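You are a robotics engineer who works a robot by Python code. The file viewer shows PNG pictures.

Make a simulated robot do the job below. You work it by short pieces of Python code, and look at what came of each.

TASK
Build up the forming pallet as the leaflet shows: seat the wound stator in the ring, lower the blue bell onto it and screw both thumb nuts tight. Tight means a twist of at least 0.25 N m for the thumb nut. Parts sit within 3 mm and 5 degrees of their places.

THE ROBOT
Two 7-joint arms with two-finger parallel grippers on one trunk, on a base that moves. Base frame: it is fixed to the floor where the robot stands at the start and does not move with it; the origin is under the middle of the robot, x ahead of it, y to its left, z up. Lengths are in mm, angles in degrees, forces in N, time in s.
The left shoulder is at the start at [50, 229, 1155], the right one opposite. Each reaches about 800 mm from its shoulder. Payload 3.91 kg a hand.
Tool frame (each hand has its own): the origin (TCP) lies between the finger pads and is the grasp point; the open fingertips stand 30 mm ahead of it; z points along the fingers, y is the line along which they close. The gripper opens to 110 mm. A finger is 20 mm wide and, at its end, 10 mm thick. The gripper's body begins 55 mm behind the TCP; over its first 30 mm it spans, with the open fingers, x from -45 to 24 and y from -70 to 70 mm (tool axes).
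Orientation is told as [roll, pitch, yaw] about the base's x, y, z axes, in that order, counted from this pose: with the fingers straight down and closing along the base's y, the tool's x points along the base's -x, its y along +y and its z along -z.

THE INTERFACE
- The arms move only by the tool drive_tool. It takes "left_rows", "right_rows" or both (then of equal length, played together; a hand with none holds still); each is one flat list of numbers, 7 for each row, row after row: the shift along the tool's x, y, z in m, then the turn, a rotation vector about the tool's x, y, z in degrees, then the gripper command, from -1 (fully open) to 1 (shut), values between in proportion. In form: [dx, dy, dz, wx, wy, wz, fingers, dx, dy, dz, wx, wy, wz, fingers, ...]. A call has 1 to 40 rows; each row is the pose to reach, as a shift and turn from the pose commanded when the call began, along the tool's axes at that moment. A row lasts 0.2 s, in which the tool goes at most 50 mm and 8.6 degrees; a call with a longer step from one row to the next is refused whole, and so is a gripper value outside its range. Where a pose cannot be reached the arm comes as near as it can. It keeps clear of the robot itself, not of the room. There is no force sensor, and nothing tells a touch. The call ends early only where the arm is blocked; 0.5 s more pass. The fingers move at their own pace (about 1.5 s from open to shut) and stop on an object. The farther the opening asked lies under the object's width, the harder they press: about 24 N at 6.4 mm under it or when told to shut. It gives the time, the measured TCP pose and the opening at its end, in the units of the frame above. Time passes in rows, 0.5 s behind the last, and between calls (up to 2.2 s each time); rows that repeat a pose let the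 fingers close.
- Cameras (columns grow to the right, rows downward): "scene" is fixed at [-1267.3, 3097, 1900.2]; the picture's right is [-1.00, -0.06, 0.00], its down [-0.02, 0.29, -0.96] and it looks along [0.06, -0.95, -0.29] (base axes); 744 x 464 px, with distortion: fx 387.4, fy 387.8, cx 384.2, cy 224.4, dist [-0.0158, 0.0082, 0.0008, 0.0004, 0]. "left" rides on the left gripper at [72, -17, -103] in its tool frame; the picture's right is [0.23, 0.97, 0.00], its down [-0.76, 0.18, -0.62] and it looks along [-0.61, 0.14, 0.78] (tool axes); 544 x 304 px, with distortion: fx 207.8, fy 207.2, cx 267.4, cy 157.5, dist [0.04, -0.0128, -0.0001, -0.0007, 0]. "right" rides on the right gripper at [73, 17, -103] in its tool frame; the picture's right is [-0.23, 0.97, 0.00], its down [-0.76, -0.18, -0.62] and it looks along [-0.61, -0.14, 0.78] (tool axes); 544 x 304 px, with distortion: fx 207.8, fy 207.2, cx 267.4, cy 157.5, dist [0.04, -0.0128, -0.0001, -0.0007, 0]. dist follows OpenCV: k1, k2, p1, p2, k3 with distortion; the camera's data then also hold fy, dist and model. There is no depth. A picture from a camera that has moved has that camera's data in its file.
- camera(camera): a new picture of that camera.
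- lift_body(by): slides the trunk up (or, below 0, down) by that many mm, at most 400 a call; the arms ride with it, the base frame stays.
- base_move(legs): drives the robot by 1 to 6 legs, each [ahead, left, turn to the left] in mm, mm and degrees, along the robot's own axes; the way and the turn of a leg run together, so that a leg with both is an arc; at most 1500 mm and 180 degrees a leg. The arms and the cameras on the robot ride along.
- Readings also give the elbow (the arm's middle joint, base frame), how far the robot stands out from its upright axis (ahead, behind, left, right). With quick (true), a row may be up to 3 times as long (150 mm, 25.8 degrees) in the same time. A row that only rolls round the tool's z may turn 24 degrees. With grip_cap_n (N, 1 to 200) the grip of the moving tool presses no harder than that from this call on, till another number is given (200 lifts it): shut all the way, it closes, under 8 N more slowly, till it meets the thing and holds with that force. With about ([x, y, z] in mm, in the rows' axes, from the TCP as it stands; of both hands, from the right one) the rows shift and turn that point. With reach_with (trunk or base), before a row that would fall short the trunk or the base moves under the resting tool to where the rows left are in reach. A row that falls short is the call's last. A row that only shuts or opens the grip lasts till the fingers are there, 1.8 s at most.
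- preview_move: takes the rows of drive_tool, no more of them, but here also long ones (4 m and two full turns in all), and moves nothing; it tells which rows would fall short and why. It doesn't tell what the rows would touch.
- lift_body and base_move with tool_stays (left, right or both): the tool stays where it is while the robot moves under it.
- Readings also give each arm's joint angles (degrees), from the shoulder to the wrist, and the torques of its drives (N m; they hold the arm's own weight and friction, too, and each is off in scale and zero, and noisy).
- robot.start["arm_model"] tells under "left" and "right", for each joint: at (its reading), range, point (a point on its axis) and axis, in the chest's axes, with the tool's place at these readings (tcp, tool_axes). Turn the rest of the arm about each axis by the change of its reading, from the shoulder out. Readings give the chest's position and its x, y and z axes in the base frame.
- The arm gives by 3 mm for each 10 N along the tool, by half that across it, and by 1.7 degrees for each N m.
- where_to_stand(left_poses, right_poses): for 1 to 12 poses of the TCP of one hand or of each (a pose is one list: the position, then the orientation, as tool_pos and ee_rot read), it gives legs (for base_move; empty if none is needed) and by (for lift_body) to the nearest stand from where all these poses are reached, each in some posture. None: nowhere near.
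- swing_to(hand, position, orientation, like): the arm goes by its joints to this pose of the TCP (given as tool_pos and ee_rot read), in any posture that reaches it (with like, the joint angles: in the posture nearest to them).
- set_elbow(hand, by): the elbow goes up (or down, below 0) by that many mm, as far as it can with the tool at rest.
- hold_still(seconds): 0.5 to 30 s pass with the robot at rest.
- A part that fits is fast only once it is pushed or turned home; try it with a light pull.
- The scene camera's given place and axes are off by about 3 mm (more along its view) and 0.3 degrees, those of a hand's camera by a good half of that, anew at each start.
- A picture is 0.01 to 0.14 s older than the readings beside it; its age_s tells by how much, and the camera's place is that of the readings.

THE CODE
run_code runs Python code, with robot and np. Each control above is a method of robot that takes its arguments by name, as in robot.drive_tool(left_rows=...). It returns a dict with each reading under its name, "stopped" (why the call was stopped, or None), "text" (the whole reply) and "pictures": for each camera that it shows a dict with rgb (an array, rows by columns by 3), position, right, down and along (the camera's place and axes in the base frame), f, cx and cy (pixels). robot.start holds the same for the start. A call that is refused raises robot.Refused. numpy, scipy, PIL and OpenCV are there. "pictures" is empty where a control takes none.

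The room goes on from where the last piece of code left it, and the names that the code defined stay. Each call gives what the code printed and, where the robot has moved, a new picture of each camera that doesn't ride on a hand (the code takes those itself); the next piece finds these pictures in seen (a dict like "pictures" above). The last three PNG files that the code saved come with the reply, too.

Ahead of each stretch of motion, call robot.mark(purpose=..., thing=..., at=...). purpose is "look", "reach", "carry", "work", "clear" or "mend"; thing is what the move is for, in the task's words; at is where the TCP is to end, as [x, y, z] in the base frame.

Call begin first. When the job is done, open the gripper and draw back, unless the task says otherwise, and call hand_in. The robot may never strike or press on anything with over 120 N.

Request:
begin()

```text
The code runs in /workdir/runs/start0.
time: 0.0
left_tool_pos: [468.0, 105.4, 1132.1]
left_ee_rot: [-0.1, 0.0, 0.0]
left_width: 110.1
left_joint angles: [99.5, 26.0, -72.4, 87.7, 98.2, -111.9, 64.6]
left_joint torques: [12.49, -0.08, 5.75, -1.32, 0.06, -0.02, -0.01]
left_elbow: [330.8, 345.2, 1205.3]
right_tool_pos: [321.1, -265.8, 1136.4]
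right_ee_rot: [0.0, 0.0, 0.1]
right_width: 109.9
right_joint angles: [-10.6, 126.6, 33.3, 123.8, -49.8, 84.6, -133.8]
right_joint torques: [7.15, 4.89, 4.15, -4.95, 0.09, -0.07, -0.09]
right_elbow: [101.7, -470.7, 1341.7]
trunk travel left (down, up): [-375.0, 128.0]
robot x, y, heading: [2.1, -0.0, 0.1]
stands out: [514.0, 295.0, 417.0, 545.0]
chest position: [-0.6, 0.1, 1155.9]
chest axes: [[1.0, 0.0, 0.0], [0.0, 1.0, 0.0], [0.0, 0.0, 1.0]]
at 0 s; pictures: scene
```

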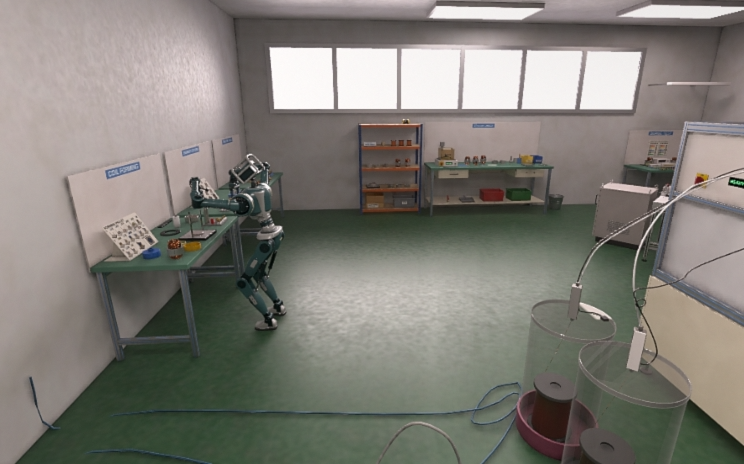

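```python
from PIL import Image
import cv2, json
print(robot.start.keys())
for k,v in robot.start.items():
    if k not in('pictures','text'): print(k,v)
def save(p,name,s=2):
    im=Image.fromarray(p['rgb']); im=im.resize((im.width*s,im.height*s),Image.LANCZOS); im.save(name)
L=robot.camera(camera='left'); R=robot.camera(camera='right')
print(L['text'])
pl=L['pictures']['left']; pr=R['pictures']['right']
print({k:v for k,v in pl.items() if k!='rgb'})
save(pl,'l.png',3); save(pr,'r.png',3)
sc=robot.start['pictures']['scene']
Image.fromarray(sc['rgb'][150:300,80:300]).resize((1320,900),Image.LANCZOS).save('s.png')
```

```text
dict_keys(['stopped', 'text', 'time', 'left_tool_pos', 'left_ee_rot', 'left_width', 'left_joint angles', 'left_joint torques', 'left_elbow', 'right_tool_pos', 'right_ee_rot', 'right_width', 'right_joint angles', 'right_joint torques', 'right_elbow', 'trunk travel left (down, up)', 'robot x, y, heading', 'stands out', 'chest position', 'chest axes', 'pictures', 'arm_model'])
stopped None
time 0.0
left_tool_pos [468.0, 105.4, 1132.1]
left_ee_rot [-0.1, 0.0, 0.0]
left_width 110.1
left_joint angles [99.5, 26.0, -72.4, 87.7, 98.2, -111.9, 64.6]
left_joint torques [12.49, -0.08, 5.75, -1.32, 0.06, -0.02, -0.01]
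left_elbow [330.8, 345.2, 1205.3]
right_tool_pos [321.1, -265.8, 1136.4]
right_ee_rot [0.0, 0.0, 0.1]
right_width 109.9
right_joint angles [-10.6, 126.6, 33.3, 123.8, -49.8, 84.6, -133.8]
right_joint torques [7.15, 4.89, 4.15, -4.95, 0.09, -0.07, -0.09]
right_elbow [101.7, -470.7, 1341.7]
trunk travel left (down, up) [-375.0, 128.0]
robot x, y, heading [2.1, -0.0, 0.1]
stands out [514.0, 295.0, 417.0, 545.0]
chest position [-0.6, 0.1, 1155.9]
chest axes [[1.0, 0.0, 0.0], [0.0, 1.0, 0.0], [0.0, 0.0, 1.0]]
arm_model {'left': {'at': [99.48, 25.97, -72.36, 87.65, 98.25, -111.92, 64.62], 'range': [[-66.0, 170.0], [-23.0, 147.0], [-147.0, 147.0], [2.0, 144.0], [-164.0, 164.0], [-115.0, 115.0], [-172.0, 172.0]], 'point': [[50.0, 164.6, 0.0], [50.0, 229.0, 0.0], [132.5, 269.7, 13.8], [332.1, 347.6, 53.3], [387.7, 276.6, 91.8], [468.9, 105.6, 167.9], [468.9, 105.6, 112.9]], 'axis': [[0.0, -1.0, 0.0], [-0.1648, 0.0, 0.9863], [-0.8867, -0.4379, -0.1481], [0.2879, -0.2724, -0.9181], [-0.3977, 0.8381, -0.3733], [-0.9035, -0.4287, 0.0001], [0.0001, 0.0001, 1.0]], 'slides': [False, False, False, False, False, False, False], 'tcp': [468.8, 105.6, -22.1], 'tool_axes': [[-1.0, -0.0001, 0.0001], [-0.0001, 1.0, -0.0001], [-0.0001, -0.0001, -1.0]]}, 'right': {'at': [-10.58, 126.61, 33.32, 123.78, -49.76, 84.59, -133.81], 'range': [[-66.0, 170.0], [-23.0, 147.0], [-147.0, 147.0], [2.0, 144.0], [-164.0, 164.0], [-115.0, 115.0], [-172.0, 172.0]], 'point': [[50.0, -164.6, 0.0], [50.0, -229.0, 0.0], [60.2, -303.7, 54.5], [102.0, -471.3, 187.3], [180.0, -412.0, 191.2], [320.6, -265.4, 172.2], [320.6, -265.4, 117.2]], 'axis': [[0.0, -1.0, 0.0], [-0.983, 0.0, 0.1836], [0.1095, -0.8028, 0.5862], [-0.4167, 0.4983, 0.7603], [0.6892, 0.7186, -0.0932], [-0.7217, 0.6922, 0.0005], [0.0005, 0.0012, -1.0]],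 'slides': [False, False, False, False, False, False, False], 'tcp': [320.7, -265.2, -17.8], 'tool_axes': [[-1.0, -0.0001, -0.0005], [-0.0001, 1.0, 0.0012], [0.0005, 0.0012, -1.0]]}}
taken
{'position': array([ 396.4,   88.3, 1236.9]), 'right': array([-0.2266,  0.974 , -0.    ]), 'down': array([0.7617, 0.1772, 0.6232]), 'along': array([ 0.6071,  0.1412, -0.782 ]), 'f': 207.8, 'cx': 267.4, 'cy': 157.5, 'fy': 207.2, 'dist': array([ 0.04  , -0.0128, -0.0001, -0.0007,  0.    ]), 'model': 'radial', 'age_s': 0.033}
at 0 s; pictures: l.png, r.png, s.png
```

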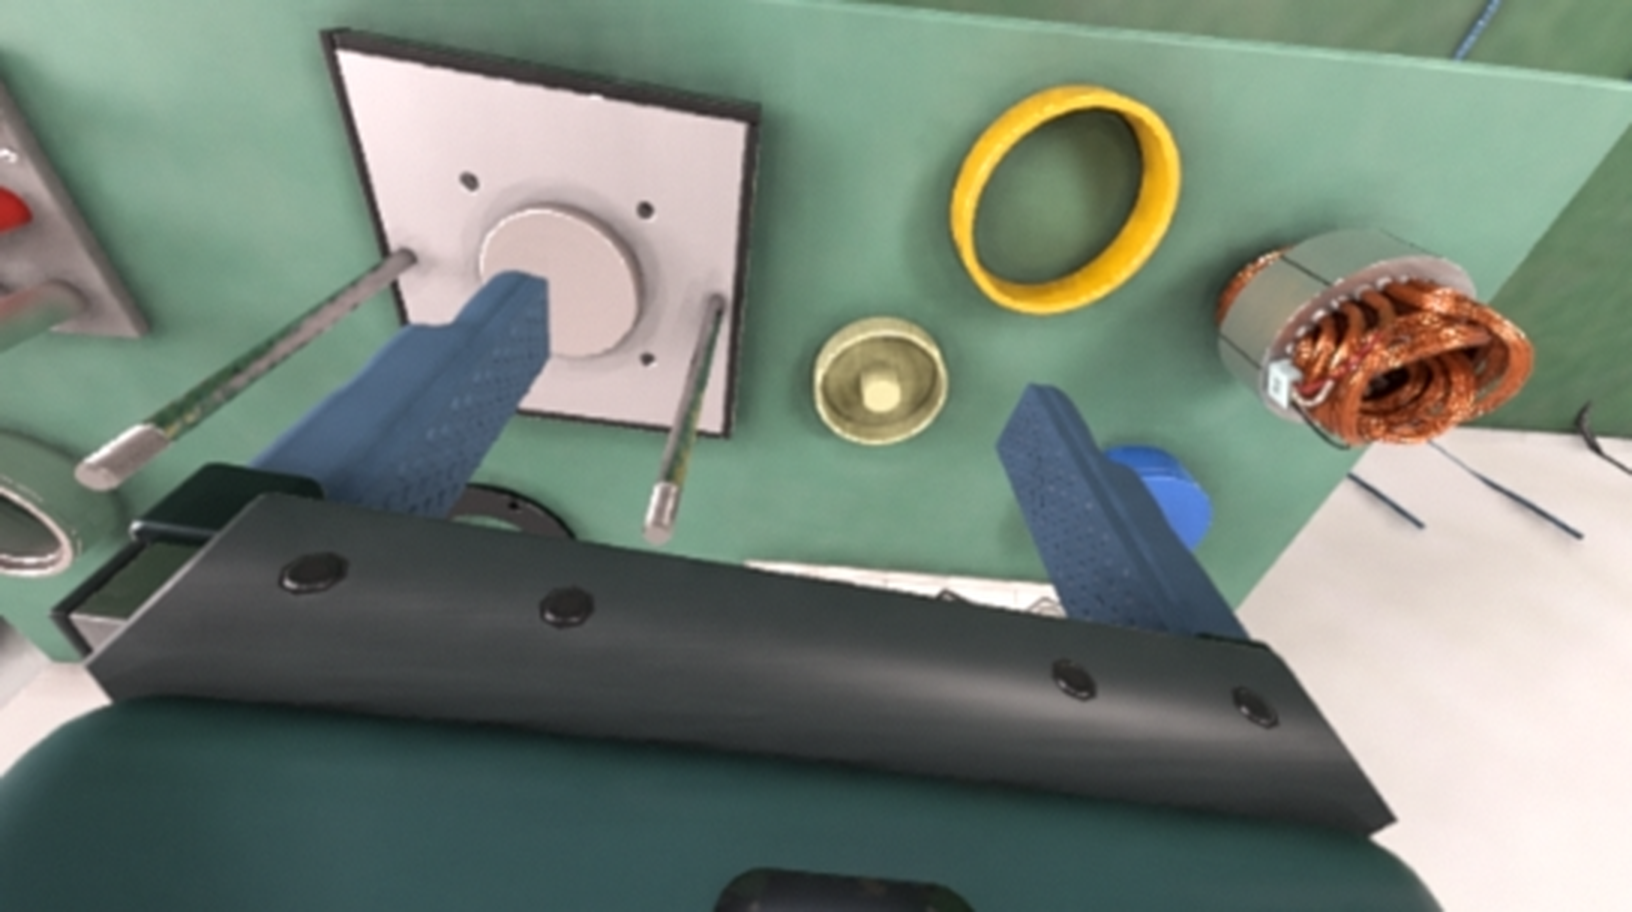

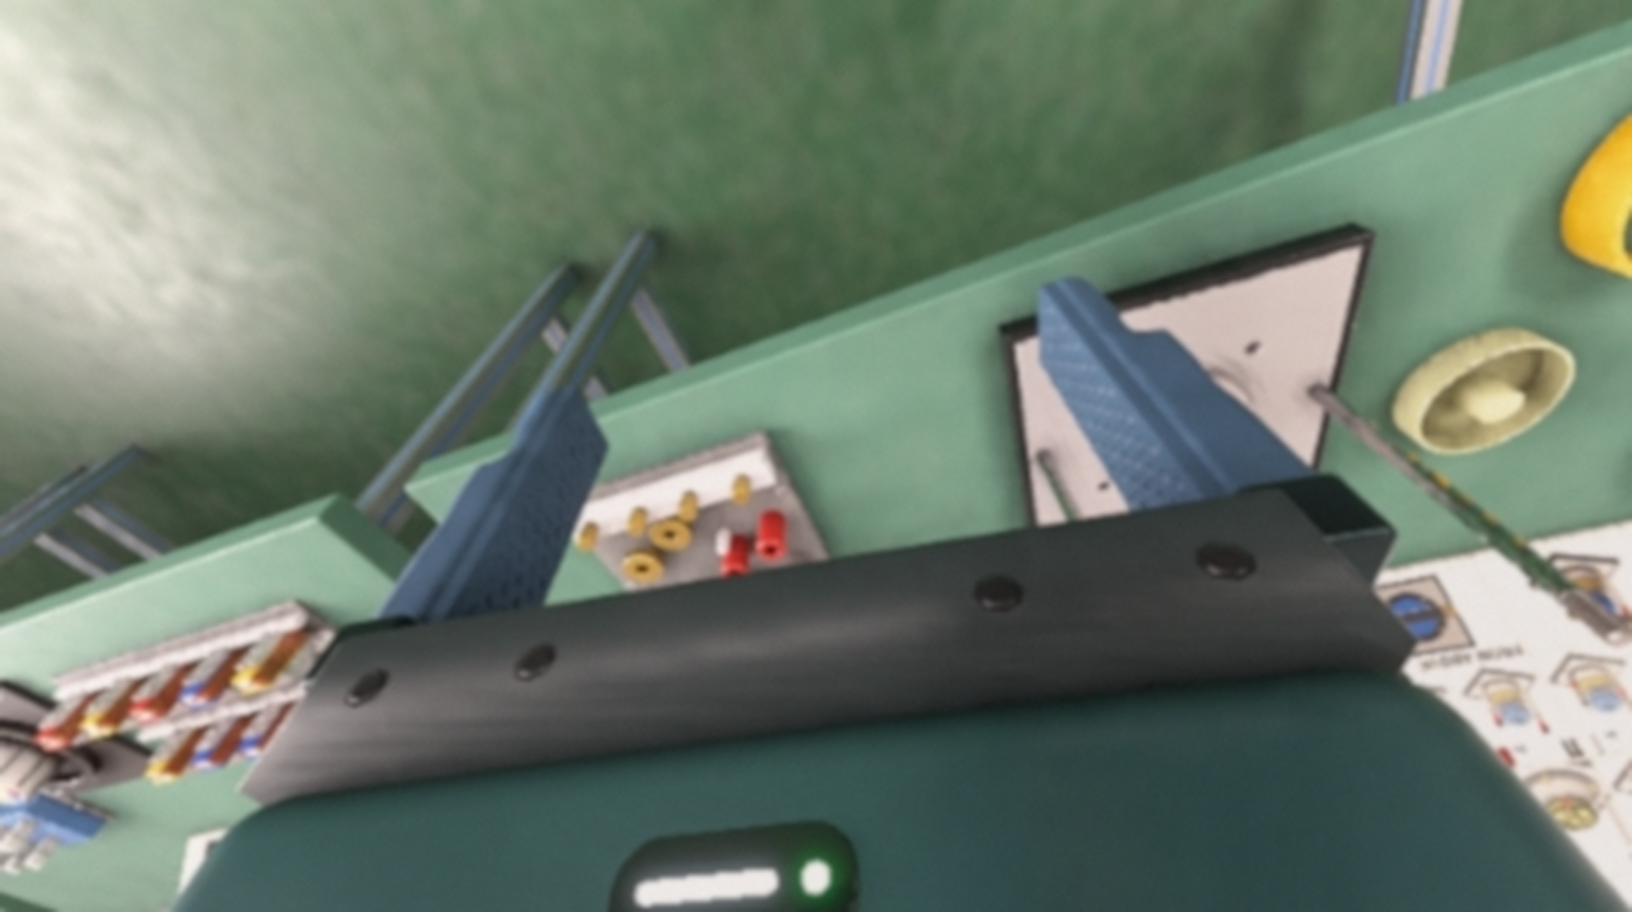

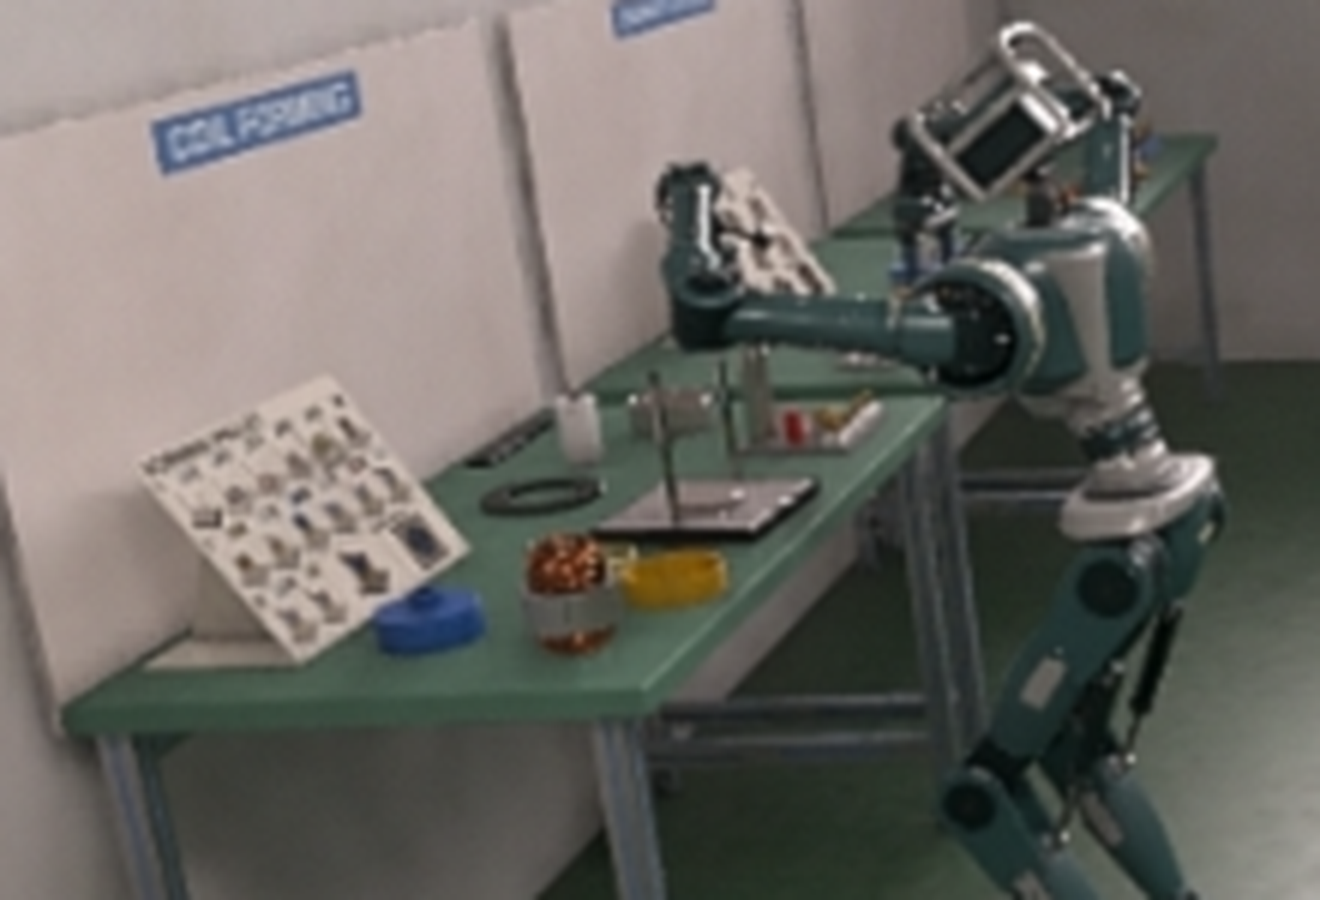

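```python
from scipy.spatial.transform import Rotation as Rot
from scipy.optimize import least_squares
def K(p): return np.array([[p['f'],0,p['cx']],[0,p.get('fy',p['f']),p['cy']],[0,0,1.]])
def Rc(p): 
    M=np.array([p['right'],p['down'],p['along']],float)
    u,s,vt=np.linalg.svd(M); return u@vt
def ray(p,uv):
    n=cv2.undistortPointsIter(np.array([[uv]],float),K(p),np.array(p['dist'],float),None,None,(3,100,1e-9))[0,0]
    d=Rc(p).T@np.array([n[0],n[1],1.]); return d/np.linalg.norm(d)
def proj(p,X):
    X=np.atleast_2d(np.array(X,float)); c=(X-p['position'])@Rc(p).T
    x=c[:,0]/c[:,2]; y=c[:,1]/c[:,2]; k1,k2,p1,p2,k3=p['dist']; r2=x*x+y*y
    f=1+k1*r2+k2*r2*r2+k3*r2**3
    xd=x*f+2*p1*x*y+p2*(r2+2*x*x); yd=y*f+p1*(r2+2*y*y)+2*p2*x*y
    return np.c_[p['f']*xd+p['cx'],p.get('fy',p['f'])*yd+p['cy']]
def onz(p,uv,z):
    d=ray(p,uv); o=np.array(p['position'],float); return o+d*(z-o[2])/d[2]
def tri(obs):
    A=np.zeros((3,3));b=np.zeros(3)
    for p,uv in obs:
        d=ray(p,uv);M=np.eye(3)-np.outer(d,d);A+=M;b+=M@p['position']
    X=np.linalg.solve(A,b)
    return X.round(1),[np.round(proj(p,X)[0]-uv,1) for p,uv in obs]
def u3(x,y,s=3): return ((x+.5)/s-.5,(y+.5)/s-.5)
def us(x,y): return (80+(x+.5)/6-.5,150+(y+.5)/6-.5)
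print('pallet near-left corner',tri([(pl,u3(752,125)),(pr,u3(1365,245))]))
print('pallet near-right corner',tri([(pl,u3(336,50)),(pr,u3(1014,345))]))
print('rod L base',tri([(pl,u3(716,303)),(pr,u3(1320,394))]))
print('rod R base',tri([(pl,u3(405,260)),(pr,u3(1046,460))]))
print('rod L top',tri([(pl,u3(657,530)),(pr,u3(1618,632))]))
print('cup peg',tri([(pl,u3(880,395)),(pr,u3(1500,402))]))
for n,q in dict(corner=(645,690),cornerback=(65,710),leafBL=(300,662),leafBR=(470,548),bell=(430,640),stator=(572,650),ring=(675,595),blackring=(540,497)).items():
    print(n,[onz(sc,us(*q),z).round() for z in (820,850,880)])
```

```text
pallet near-left corner (array([470.9,  75. , 826.4]), [array([-0.2,  0.3]), array([ 0.2, -0.3])])
pallet near-right corner (array([ 488.4, -146.1,  829.2]), [array([-0.2,  0.5]), array([ 0.1, -0.4])])
rod L base (array([578.2,  70. , 836.5]), [array([-0.2,  0.3]), array([ 0.1, -0.3])])
rod R base (array([ 595.2, -125.3,  837.1]), [array([-0.1,  0.2]), array([ 0. , -0.2])])
rod L top (array([ 579.7,   70.8, 1052.9]), [array([ 0.4, -0.9]), array([0. , 0.8])])
cup peg (array([619.3, 199.8, 836.6]), [array([ 0.4, -0.6]), array([-0.3,  0.7])])
corner [array([287., 648., 820.]), array([244., 716., 850.]), array([201., 784., 880.])]
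cornerback [array([933., 748., 820.]), array([872., 813., 850.]), array([811., 878., 880.])]
leafBL [array([759., 591., 820.]), array([703., 660., 850.]), array([647., 730., 880.])]
leafBR [array([808., 177., 820.]), array([750., 258., 850.]), array([693., 339., 880.])]
bell [array([645., 511., 820.]), array([592., 583., 850.]), array([539., 655., 880.])]
stator [array([447., 532., 820.]), array([400., 604., 850.]), array([352., 675., 880.])]
ring [array([422., 339., 820.]), array([375., 415., 850.]), array([328., 492., 880.])]
blackring [array([844., -47., 820.]), array([785.,  40., 850.]), array([726., 128., 880.])]
at 0 s; pictures: none, as the robot has not moved
```

```python
def rect(p,o,ex,ey,w,h,s):
    # picture of the plane o+u*ex+v*ey, s px per mm
    u,v=np.meshgrid(np.arange(int(w*s))/s,np.arange(int(h*s))/s)
    X=np.array(o,float)+u.reshape(-1,1)*np.array(ex,float)+v.reshape(-1,1)*np.array(ey,float)
    q=proj(p,X); c=(X-p['position'])@Rc(p).T
    bad=(c[:,2]<1)|((c[:,0]**2+c[:,1]**2)>3.2*c[:,2]**2)
    q[bad]=-99
    q=q.reshape(u.shape+(2,)).astype(np.float32)
    return cv2.remap(p['rgb'],q[...,0],q[...,1],cv2.INTER_CUBIC)
def top(p,z,x0,x1,y0,y1,s,grid=50):
    im=rect(p,[x1,y1,z],[0,-1,0],[-1,0,0],y1-y0,x1-x0,s).copy()
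    if grid:
        for x in range(int(np.ceil(x0/grid)*grid),int(x1)+1,grid):
            r=int((x1-x)*s); cv2.line(im,(0,r),(12,r),(255,255,0),1); cv2.putText(im,str(x),(14,r+4),0,.4,(255,255,0),1)
            for y in range(int(np.ceil(y0/grid)*grid),int(y1)+1,grid):
                cv2.circle(im,(int((y1-y)*s),r),1,(255,0,0),-1)
        for y in range(int(np.ceil(y0/grid)*grid),int(y1)+1,grid):
            c=int((y1-y)*s); cv2.line(im,(c,0),(c,12),(255,255,0),1); cv2.putText(im,str(y),(c-12,24),0,.4,(255,255,0),1)
    return im
Image.fromarray(top(pl,812,300,950,-400,750,1.3)).save('a.png')
Image.fromarray(top(pr,812,300,950,-800,400,1.3)).save('b.png')
Image.fromarray(pr['rgb'][160:304,430:544]).rotate(180).resize((114*7,144*7),Image.LANCZOS).save('c.png')
```

```text
at 0 s; pictures: a.png, b.png, c.png
```

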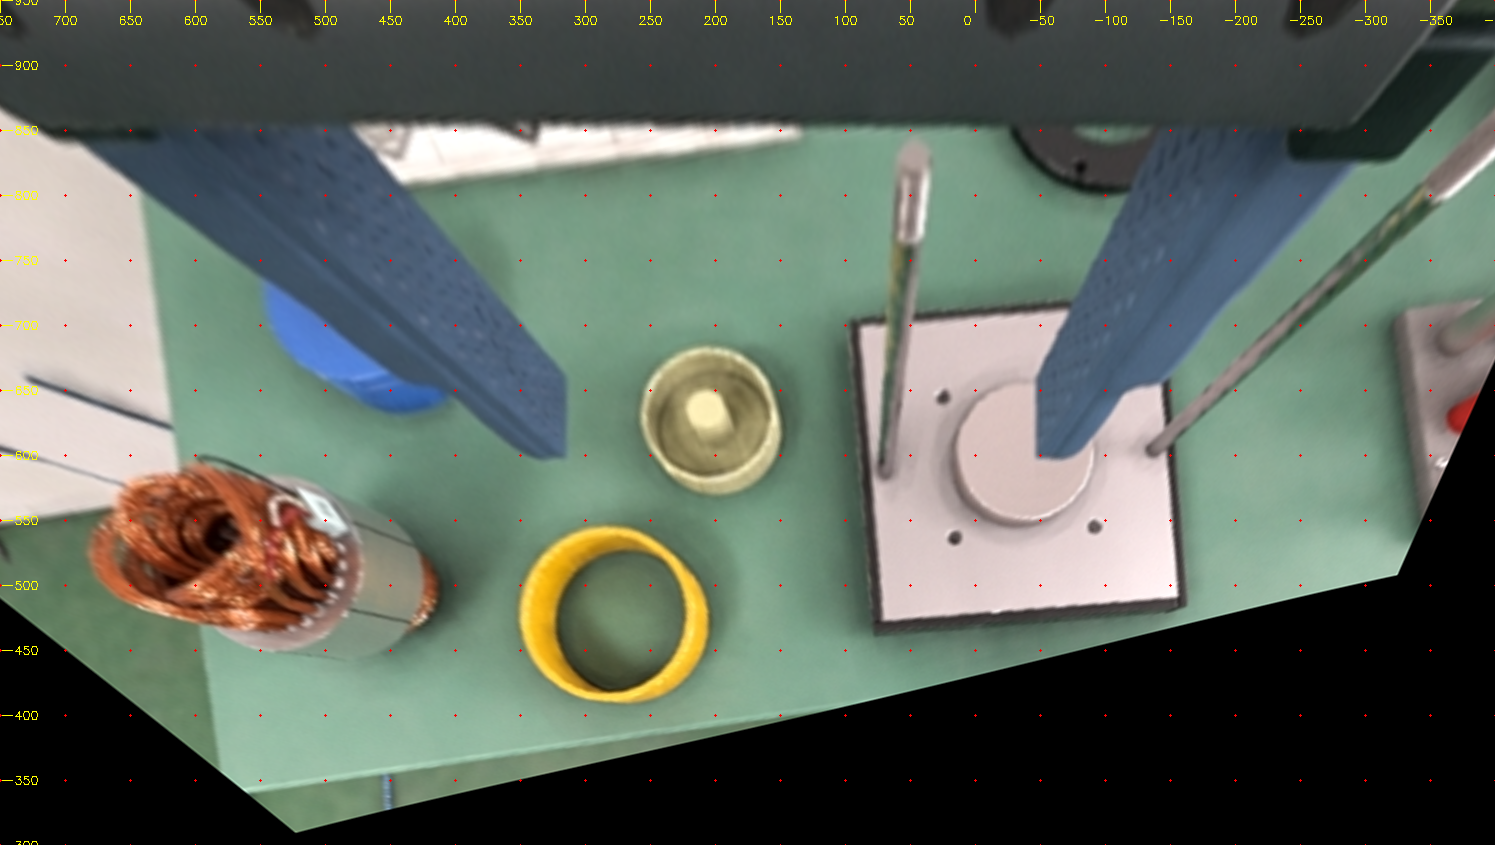

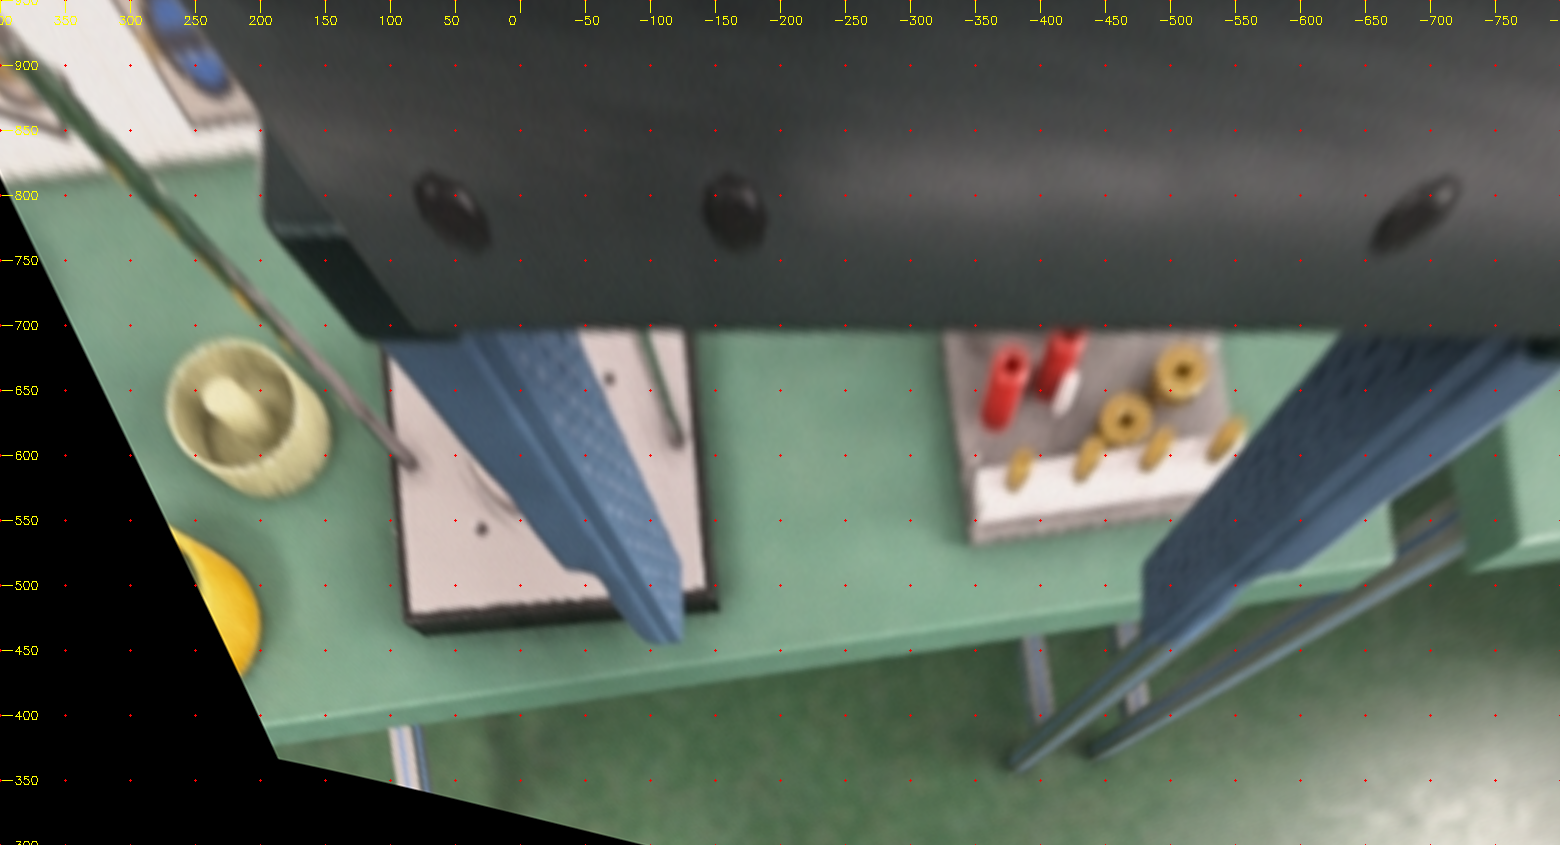

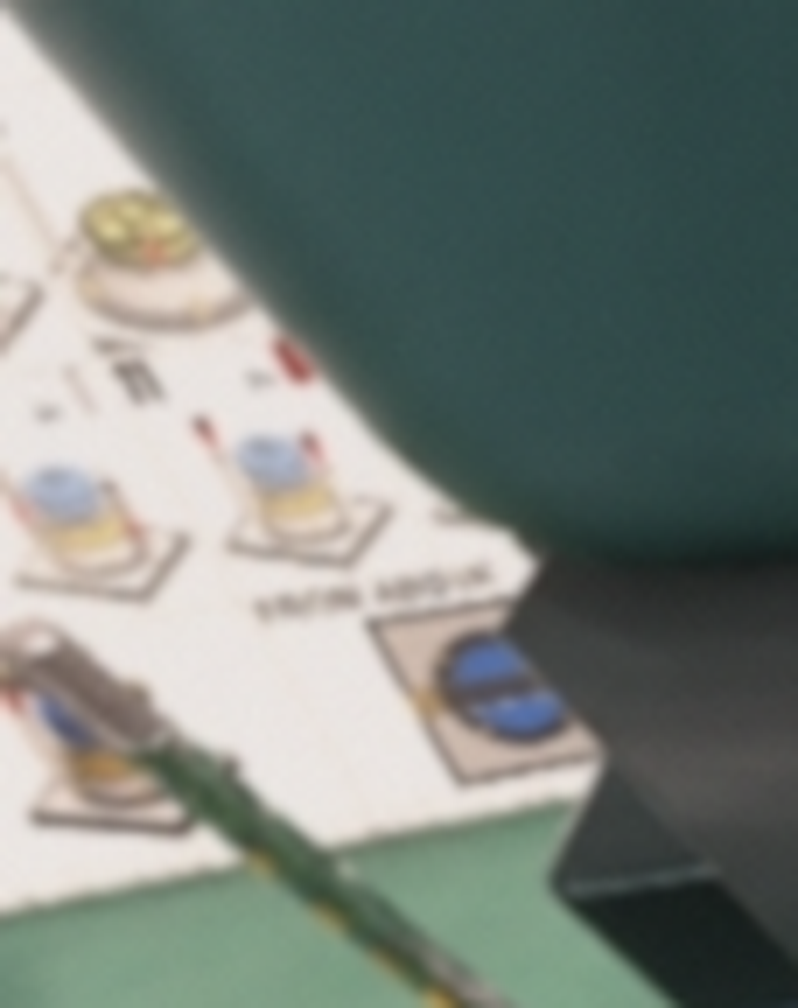

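```python
R0=np.diag([-1.,1,-1])
def RR(roll=0,pitch=0,yaw=0): return Rot.from_euler('xyz',[roll,pitch,yaw],degrees=True).as_matrix()@R0
def EE(Rm): return Rot.from_matrix(Rm@R0).as_euler('xyz',degrees=True)
def leaf(q):
    x,y,a,t,w,h=q; a=np.radians(a);t=np.radians(t)
    ex=np.array([np.sin(a),-np.cos(a),0]); up=np.array([np.cos(a)*np.cos(t),np.sin(a)*np.cos(t),np.sin(t)])
    BR=np.array([x,y,814.]); BL=BR-w*ex
    return BL,BR,BL+h*up,BR+h*up,ex,up
def res(q):
    BL,BR,TL,TR,ex,up=leaf(q)
    r=[proj(sc,P)[0]-us(*u) for P,u in zip((BL,BR,TL,TR),((300,662),(470,548),(137,468),(330,372)))]
    r.append((BR[:2]-[842,135])/3); r.append([(q[2]-6.5)*2])
    return np.concatenate(r)
s=least_squares(res,[842,135,6,45,420,300]); print(s.x,s.fun.round(1)); LF=leaf(s.x); print(LF)
st=dict(robot.start)
cmd={h:[np.array(st[h+'_tool_pos']),RR(*st[h+'_ee_rot']),-1.] for h in('left','right')}
CAMP={'left':np.array([72,-17,-103.]),'right':np.array([73,17,-103.])}
CAMR={'left':Rc(pl)@RR(0,0,0),'right':Rc(pr)@RR(0,0,0)}
print(CAMR)
def fakecam(h,pos,Rm):
    p=dict(pl); M=CAMR[h]@Rm.T
    p.update(position=pos+Rm@CAMP[h],right=M[0],down=M[1],along=M[2]); return p
for pos,e in [([750,340,1080],(0,-25,0)),([770,345,1050],(0,-25,-5)),([780,345,1030],(0,-25,0))]:
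    p=fakecam('left',np.array(pos,float),RR(*e)); print(pos,e,RR(*e)[:,2].round(2),p['position'].round(),proj(p,np.array(LF[:4])).round().tolist())
    print(robot.where_to_stand(left_poses=[list(pos)+list(e)])['text'])
```

```text
[840.6680148  135.02043131   6.71932472  60.2221988  423.13885456
 285.321293  ] [-0.7 -1.2 -0.5 -1.1 -0.2 -0.3  0.2  0.3 -0.4  0.   0.4]
(array([791.15835391, 555.25284763, 814.        ]), array([840.6680148 , 135.02043131, 814.        ]), array([ 931.88635685,  571.83271018, 1061.64688083]), array([ 981.39601774,  151.60029386, 1061.64688083]), array([ 0.11700571, -0.99313124,  0.        ]), array([0.49322643, 0.05810945, 0.86795794]))
{'left': array([[ 2.26581966e-01,  9.73992101e-01,  1.30398474e-05],
       [-7.61680121e-01,  1.77199698e-01, -6.23252486e-01],
       [-6.07045308e-01,  1.41207841e-01,  7.82020677e-01]]), 'right': array([[-0.22811138,  0.97363288, -0.00205184],
       [-0.76032962, -0.17945235, -0.62425614],
       [-0.60816451, -0.14083986,  0.78121704]])}
[750, 340, 1080] (0, -25, 0) [ 0.42  0.   -0.91] [ 641.  323. 1143.] [[421.0, 31.0], [129.0, -14.0], [390.0, 219.0], [112.0, 186.0]]
legs: [[150.0, 75.0, 0.0]]
by: 0.0
[770, 345, 1050] (0, -25, -5) [ 0.42 -0.04 -0.91] [ 660.  338. 1113.] [[451.0, 16.0], [121.0, -4.0], [422.0, 238.0], [112.0, 207.0]]
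legs: [[225.0, 0.0, 0.0]]
by: 0.0
[780, 345, 1030] (0, -25, 0) [ 0.42  0.   -0.91] [ 671.  328. 1093.] [[448.0, 32.0], [98.0, -23.0], [410.0, 254.0], [78.0, 217.0]]
legs: [[225.0, 0.0, 0.0]]
by: 0.0
at 0 s; pictures: scene
```

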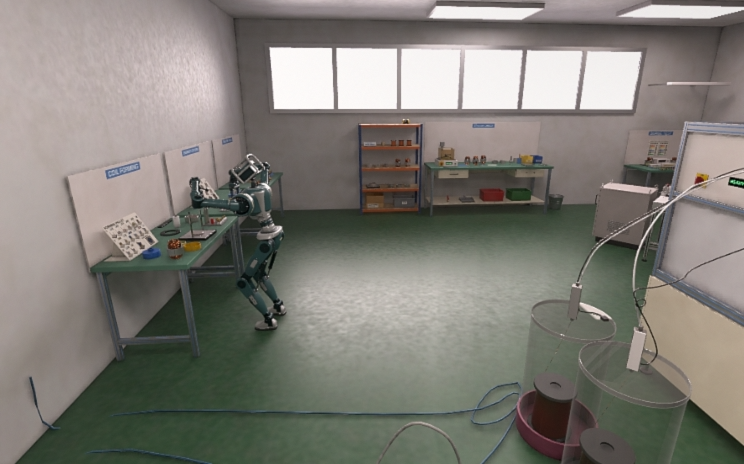

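```python
from scipy.spatial.transform import Slerp
from scipy.interpolate import CubicSpline, PchipInterpolator
def g_of(w): return float(np.clip(1-2*w/110.,-1,1))
def upd(r):
    global st
    st=dict(r); return r
def meas(h): return np.array(st[h+'_tool_pos']),RR(*st[h+'_ee_rot'])
def torows(h,poses):
    p0,Rq,_=cmd[h]; out=[]
    for p,Rm,g in poses:
        out+=list(Rq.T@(np.array(p)-p0)/1000)+list(Rot.from_matrix(Rq.T@Rm).as_rotvec(degrees=True))+[float(g)]
    return [float(x) for x in out]
def path(h,wps,v=40,w=7.5,blend=0.0,ease=True,start=None):
    """wps: list of (pos,R,g); returns row poses; corners rounded by smoothing if blend>0 (mm)"""
    P=[start or cmd[h]]+[list(x) for x in wps]
    for i in range(1,len(P)):
        P[i]=[P[i-1][k] if P[i][k] is None else P[i][k] for k in range(3)]
        P[i][0]=np.array(P[i][0],float)
    T=[0]
    for a,b in zip(P[:-1],P[1:]):
        T.append(T[-1]+max(np.linalg.norm(b[0]-a[0])/v,np.degrees(Rot.from_matrix(a[1].T@b[1]).magnitude())/w,1e-3))
    T=np.array(T); tot=T[-1]
    n=int(np.ceil(tot+(1.0 if ease and tot>1.5 else 0)))
    if ease and tot>1.5:
        wt=np.ones(n); wt[0]=wt[-1]=0.5
    else: wt=np.ones(n)
    ts=np.cumsum(wt)/wt.sum()*tot; ts[-1]=tot
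    sl=Slerp(T,Rot.from_matrix(np.array([x[1] for x in P])))
    PP=np.array([x[0] for x in P]); G=[x[2] for x in P]
    def at(t): return np.array([np.interp(t,T,PP[:,k]) for k in range(3)])
    out=[]
    for t in ts:
        b=min(blend/v,t,tot-t)
        p=np.mean([at(t+d) for d in np.linspace(-b,b,9)],0) if b>0 else at(t)
        out.append((p,sl(min(t,tot)).as_matrix(),float(np.interp(t,T,G))))
    return out
def show(r,hs=('left','right')):
    print('t',r['time'],'stopped',r['stopped'])
    for h in hs:
        print(h,r[h+'_tool_pos'],r[h+'_ee_rot'],'w',r[h+'_width'],'err',(np.array(r[h+'_tool_pos'])-cmd[h][0]).round(1),'q',r[h+'_joint angles'],'tq',r[h+'_joint torques'],'elbow',r[h+'_elbow'])
def play(left=None,right=None,quiet=False,**kw):
    d={h:list(x) for h,x in(('left',left),('right',right)) if x}
    n=max(len(x) for x in d.values())
    for x in d.values(): x+=[x[-1]]*(n-len(x))
    for i in range(0,n,40):
        r=robot.drive_tool(**{h+'_rows':torows(h,x[i:i+40]) for h,x in d.items()},**kw); upd(r)
        for h,x in d.items():
            e=x[i:i+40][-1]; cmd[h]=[np.array(e[0],float),e[1],e[2]]
        if r['stopped']:
            print(r['text']); break
    if not quiet: show(r,d.keys())
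    return r
def prev(h,poses):
    r=robot.preview_move(**{h+'_rows':torows(h,poses[:40])}); print(r['text']); return r
PICS={}
def snap(h,name):
    p=robot.camera(camera=h)['pictures'][h]; PICS[name]=p; return p
PICS['l0']=pl;PICS['r0']=pr
for pos,e in [([720,360,1010],(0,-45,0)),([730,360,1030],(0,-35,0)),([720,350,1040],(0,-33,-5))]:
    p=fakecam('left',np.array(pos,float),RR(*e)); print(pos,e,RR(*e)[:,2].round(2),p['position'].round(),proj(p,np.array(LF[:4])).round().tolist())
    prev('left',path('left',[(pos,RR(*e),None)]))
```

```text
[720, 360, 1010] (0, -45, 0) [ 0.71  0.   -0.71] [ 596.  343. 1032.] [[448.0, 23.0], [80.0, -46.0], [364.0, 217.0], [113.0, 177.0]]
every row is in reach
[730, 360, 1030] (0, -35, 0) [ 0.57  0.   -0.82] [ 612.  343. 1073.] [[428.0, 34.0], [95.0, -23.0], [370.0, 229.0], [102.0, 192.0]]
every row is in reach
[720, 350, 1040] (0, -33, -5) [ 0.54 -0.05 -0.84] [ 602.  343. 1087.] [[438.0, 32.0], [128.0, 7.0], [391.0, 229.0], [133.0, 197.0]]
every row is in reach
at 0 s; pictures: scene
```

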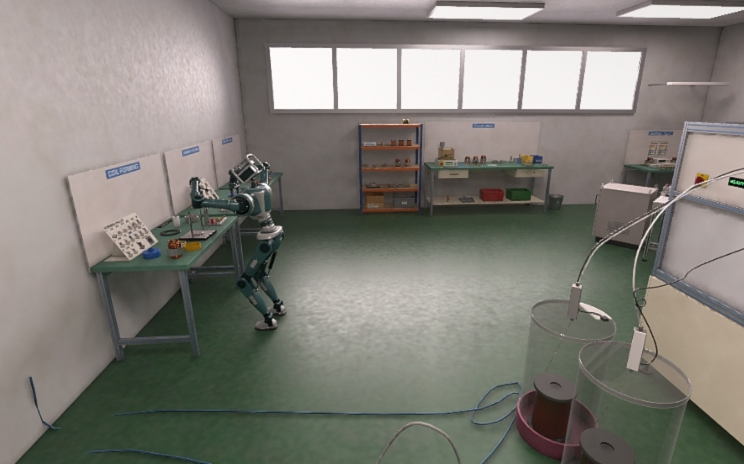

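```python
robot.mark(purpose='look',thing='leaflet',at=[735,350,1025])
play(left=path('left',[([620,300,1100],RR(0,-18,-3),None)]))
p=snap('left','l1'); save(p,'a.png',3)
play(left=path('left',[([735,350,1025],RR(0,-39,-5),None)]))
p=snap('left','l2'); save(p,'b.png',3)
BL,BR,TL,TR,ex,up=LF
def leafim(p,s=3.6): return rect(p,TL-10*ex+10*up,ex,-up,443,310,s)
Image.fromarray(leafim(p)).save('c.png')
```

```text
t 2.1 stopped None
left [622.1, 301.8, 1100.3] [0.1, -17.8, -3.1] w 110.1 err [2.1 1.8 0.3] q [100.7, 40.2, -84.3, 65.7, 85.2, -88.5, 22.3] tq [13.55, -0.42, 5.66, -0.72, -0.17, 0.3, 0.04] elbow [293.2, 412.0, 1204.2]
t 3.6 stopped None
left [734.6, 350.4, 1025.7] [0.0, -39.1, -4.9] w 110.1 err [-0.4  0.4  0.7] q [87.7, 34.3, -79.2, 43.8, 78.8, -56.2, 4.8] tq [15.1, 0.46, 4.12, 0.27, -0.09, 0.71, 0.03] elbow [315.1, 385.2, 1149.3]
at 4 s; pictures: scene, a.png, b.png, c.png
```

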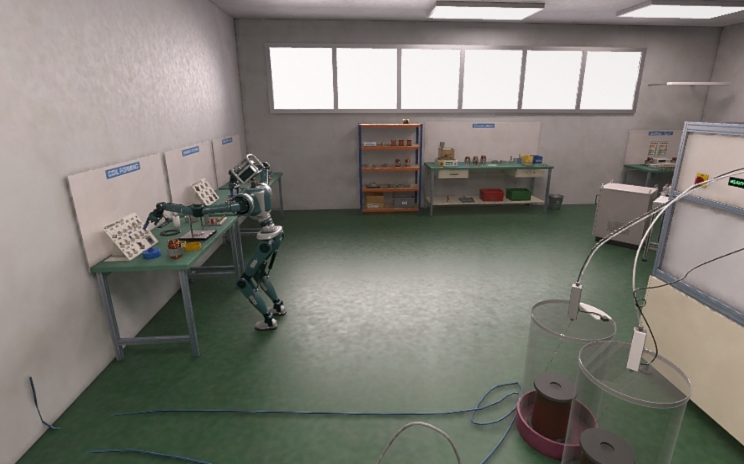

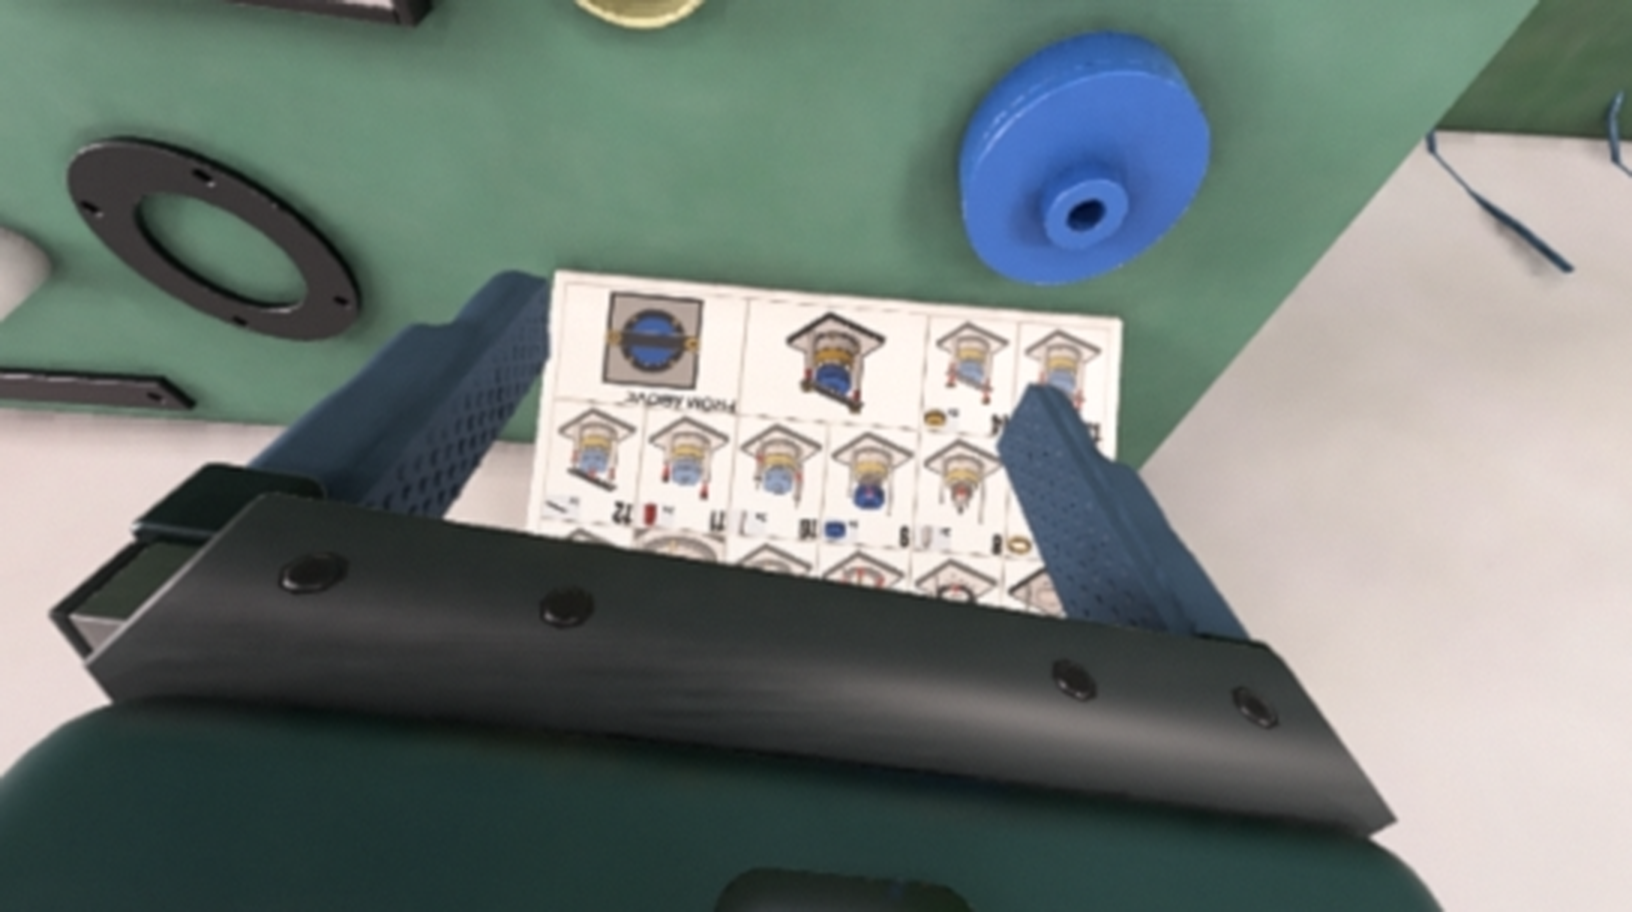

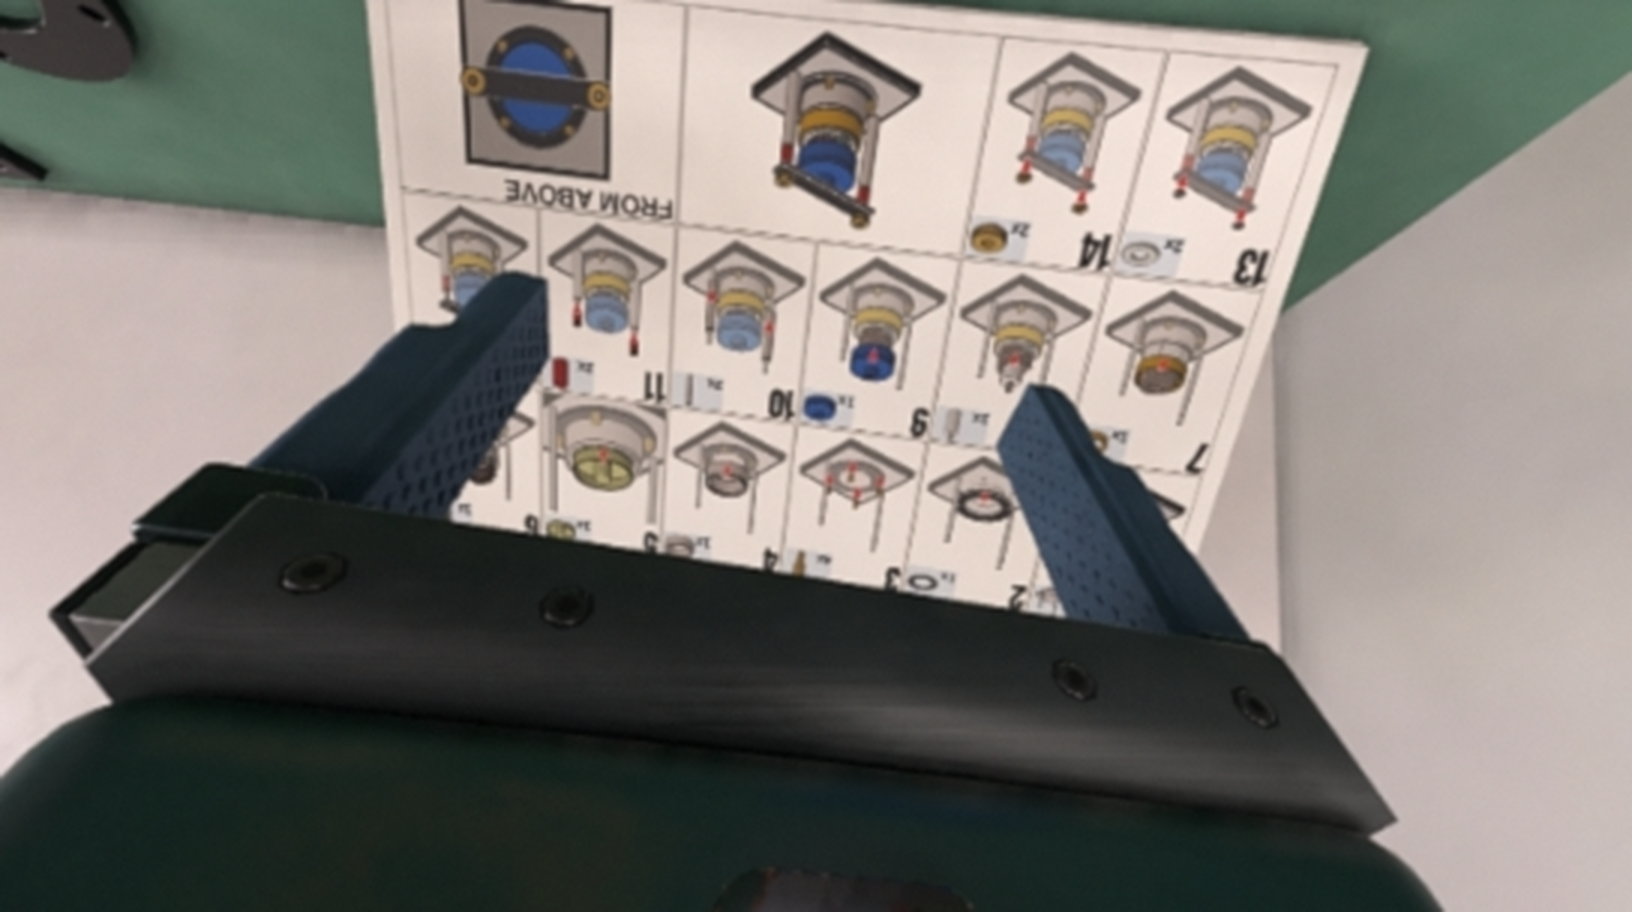

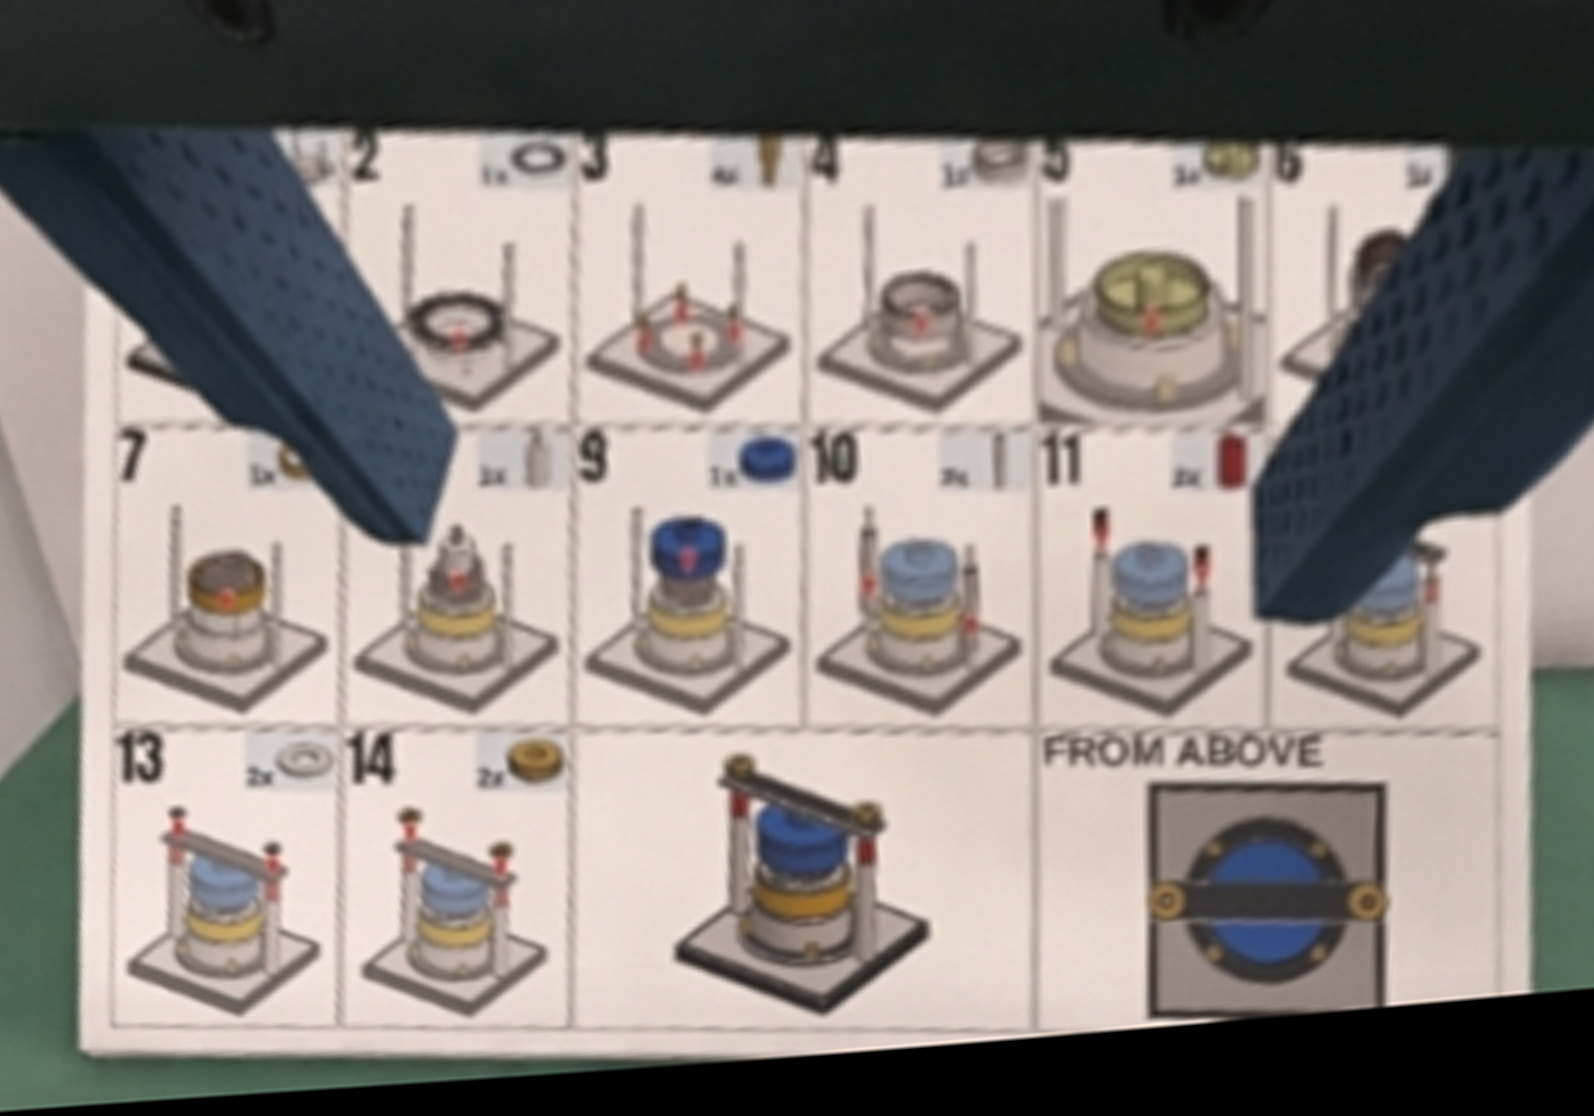

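```python
def snapn(h,name,n=6):
    ps=[robot.camera(camera=h)['pictures'][h] for i in range(n)]
    p=dict(ps[-1]); a=np.array([q['rgb'] for q in ps],float)
    p['rgb']=np.clip(a.mean(0)+.5,0,255).astype(np.uint8); p['sd']=a.std(0).mean(); PICS[name]=p; return p
p=snapn('left','l2'); print(p['sd'],p['position'],PICS['l2']['along'])
def sharp(im,sig,amt=1.2):
    f=im.astype(np.float32); return np.clip(f+amt*(f-cv2.GaussianBlur(f,(0,0),sig)),0,255).astype(np.uint8)
im=sharp(leafim(p,7),9)
Image.fromarray(im[200:1450,600:2200]).save('a.png')
Image.fromarray(im[1400:2100,200:3000]).resize((1960,490)).save('b.png')
for pos,e in [([780,250,1040],(0,-48,-5)),([770,260,1045],(0,-46,-10))]:
    q=fakecam('left',np.array(pos,float),RR(*e)); print(pos,e,RR(*e)[:,2].round(2),q['position'].round(),proj(q,np.array(LF[:4])).round().tolist())
    prev('left',path('left',[(pos,RR(*e),None)]))
```

```text
3.6056678842492 [ 611.6  344.  1059.9] [ 0.9725  0.0555 -0.2263]
[780, 250, 1040] (0, -48, -5) [ 0.74 -0.06 -0.67] [ 654.  244. 1055.] [[629.0, -30.0], [181.0, -108.0], [487.0, 215.0], [193.0, 164.0]]
every row is in reach
[770, 260, 1045] (0, -46, -10) [ 0.71 -0.12 -0.69] [ 645.  265. 1065.] [[622.0, -39.0], [187.0, -75.0], [506.0, 218.0], [202.0, 167.0]]
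every row is in reach
at 4 s; pictures: scene, a.png, b.png
```

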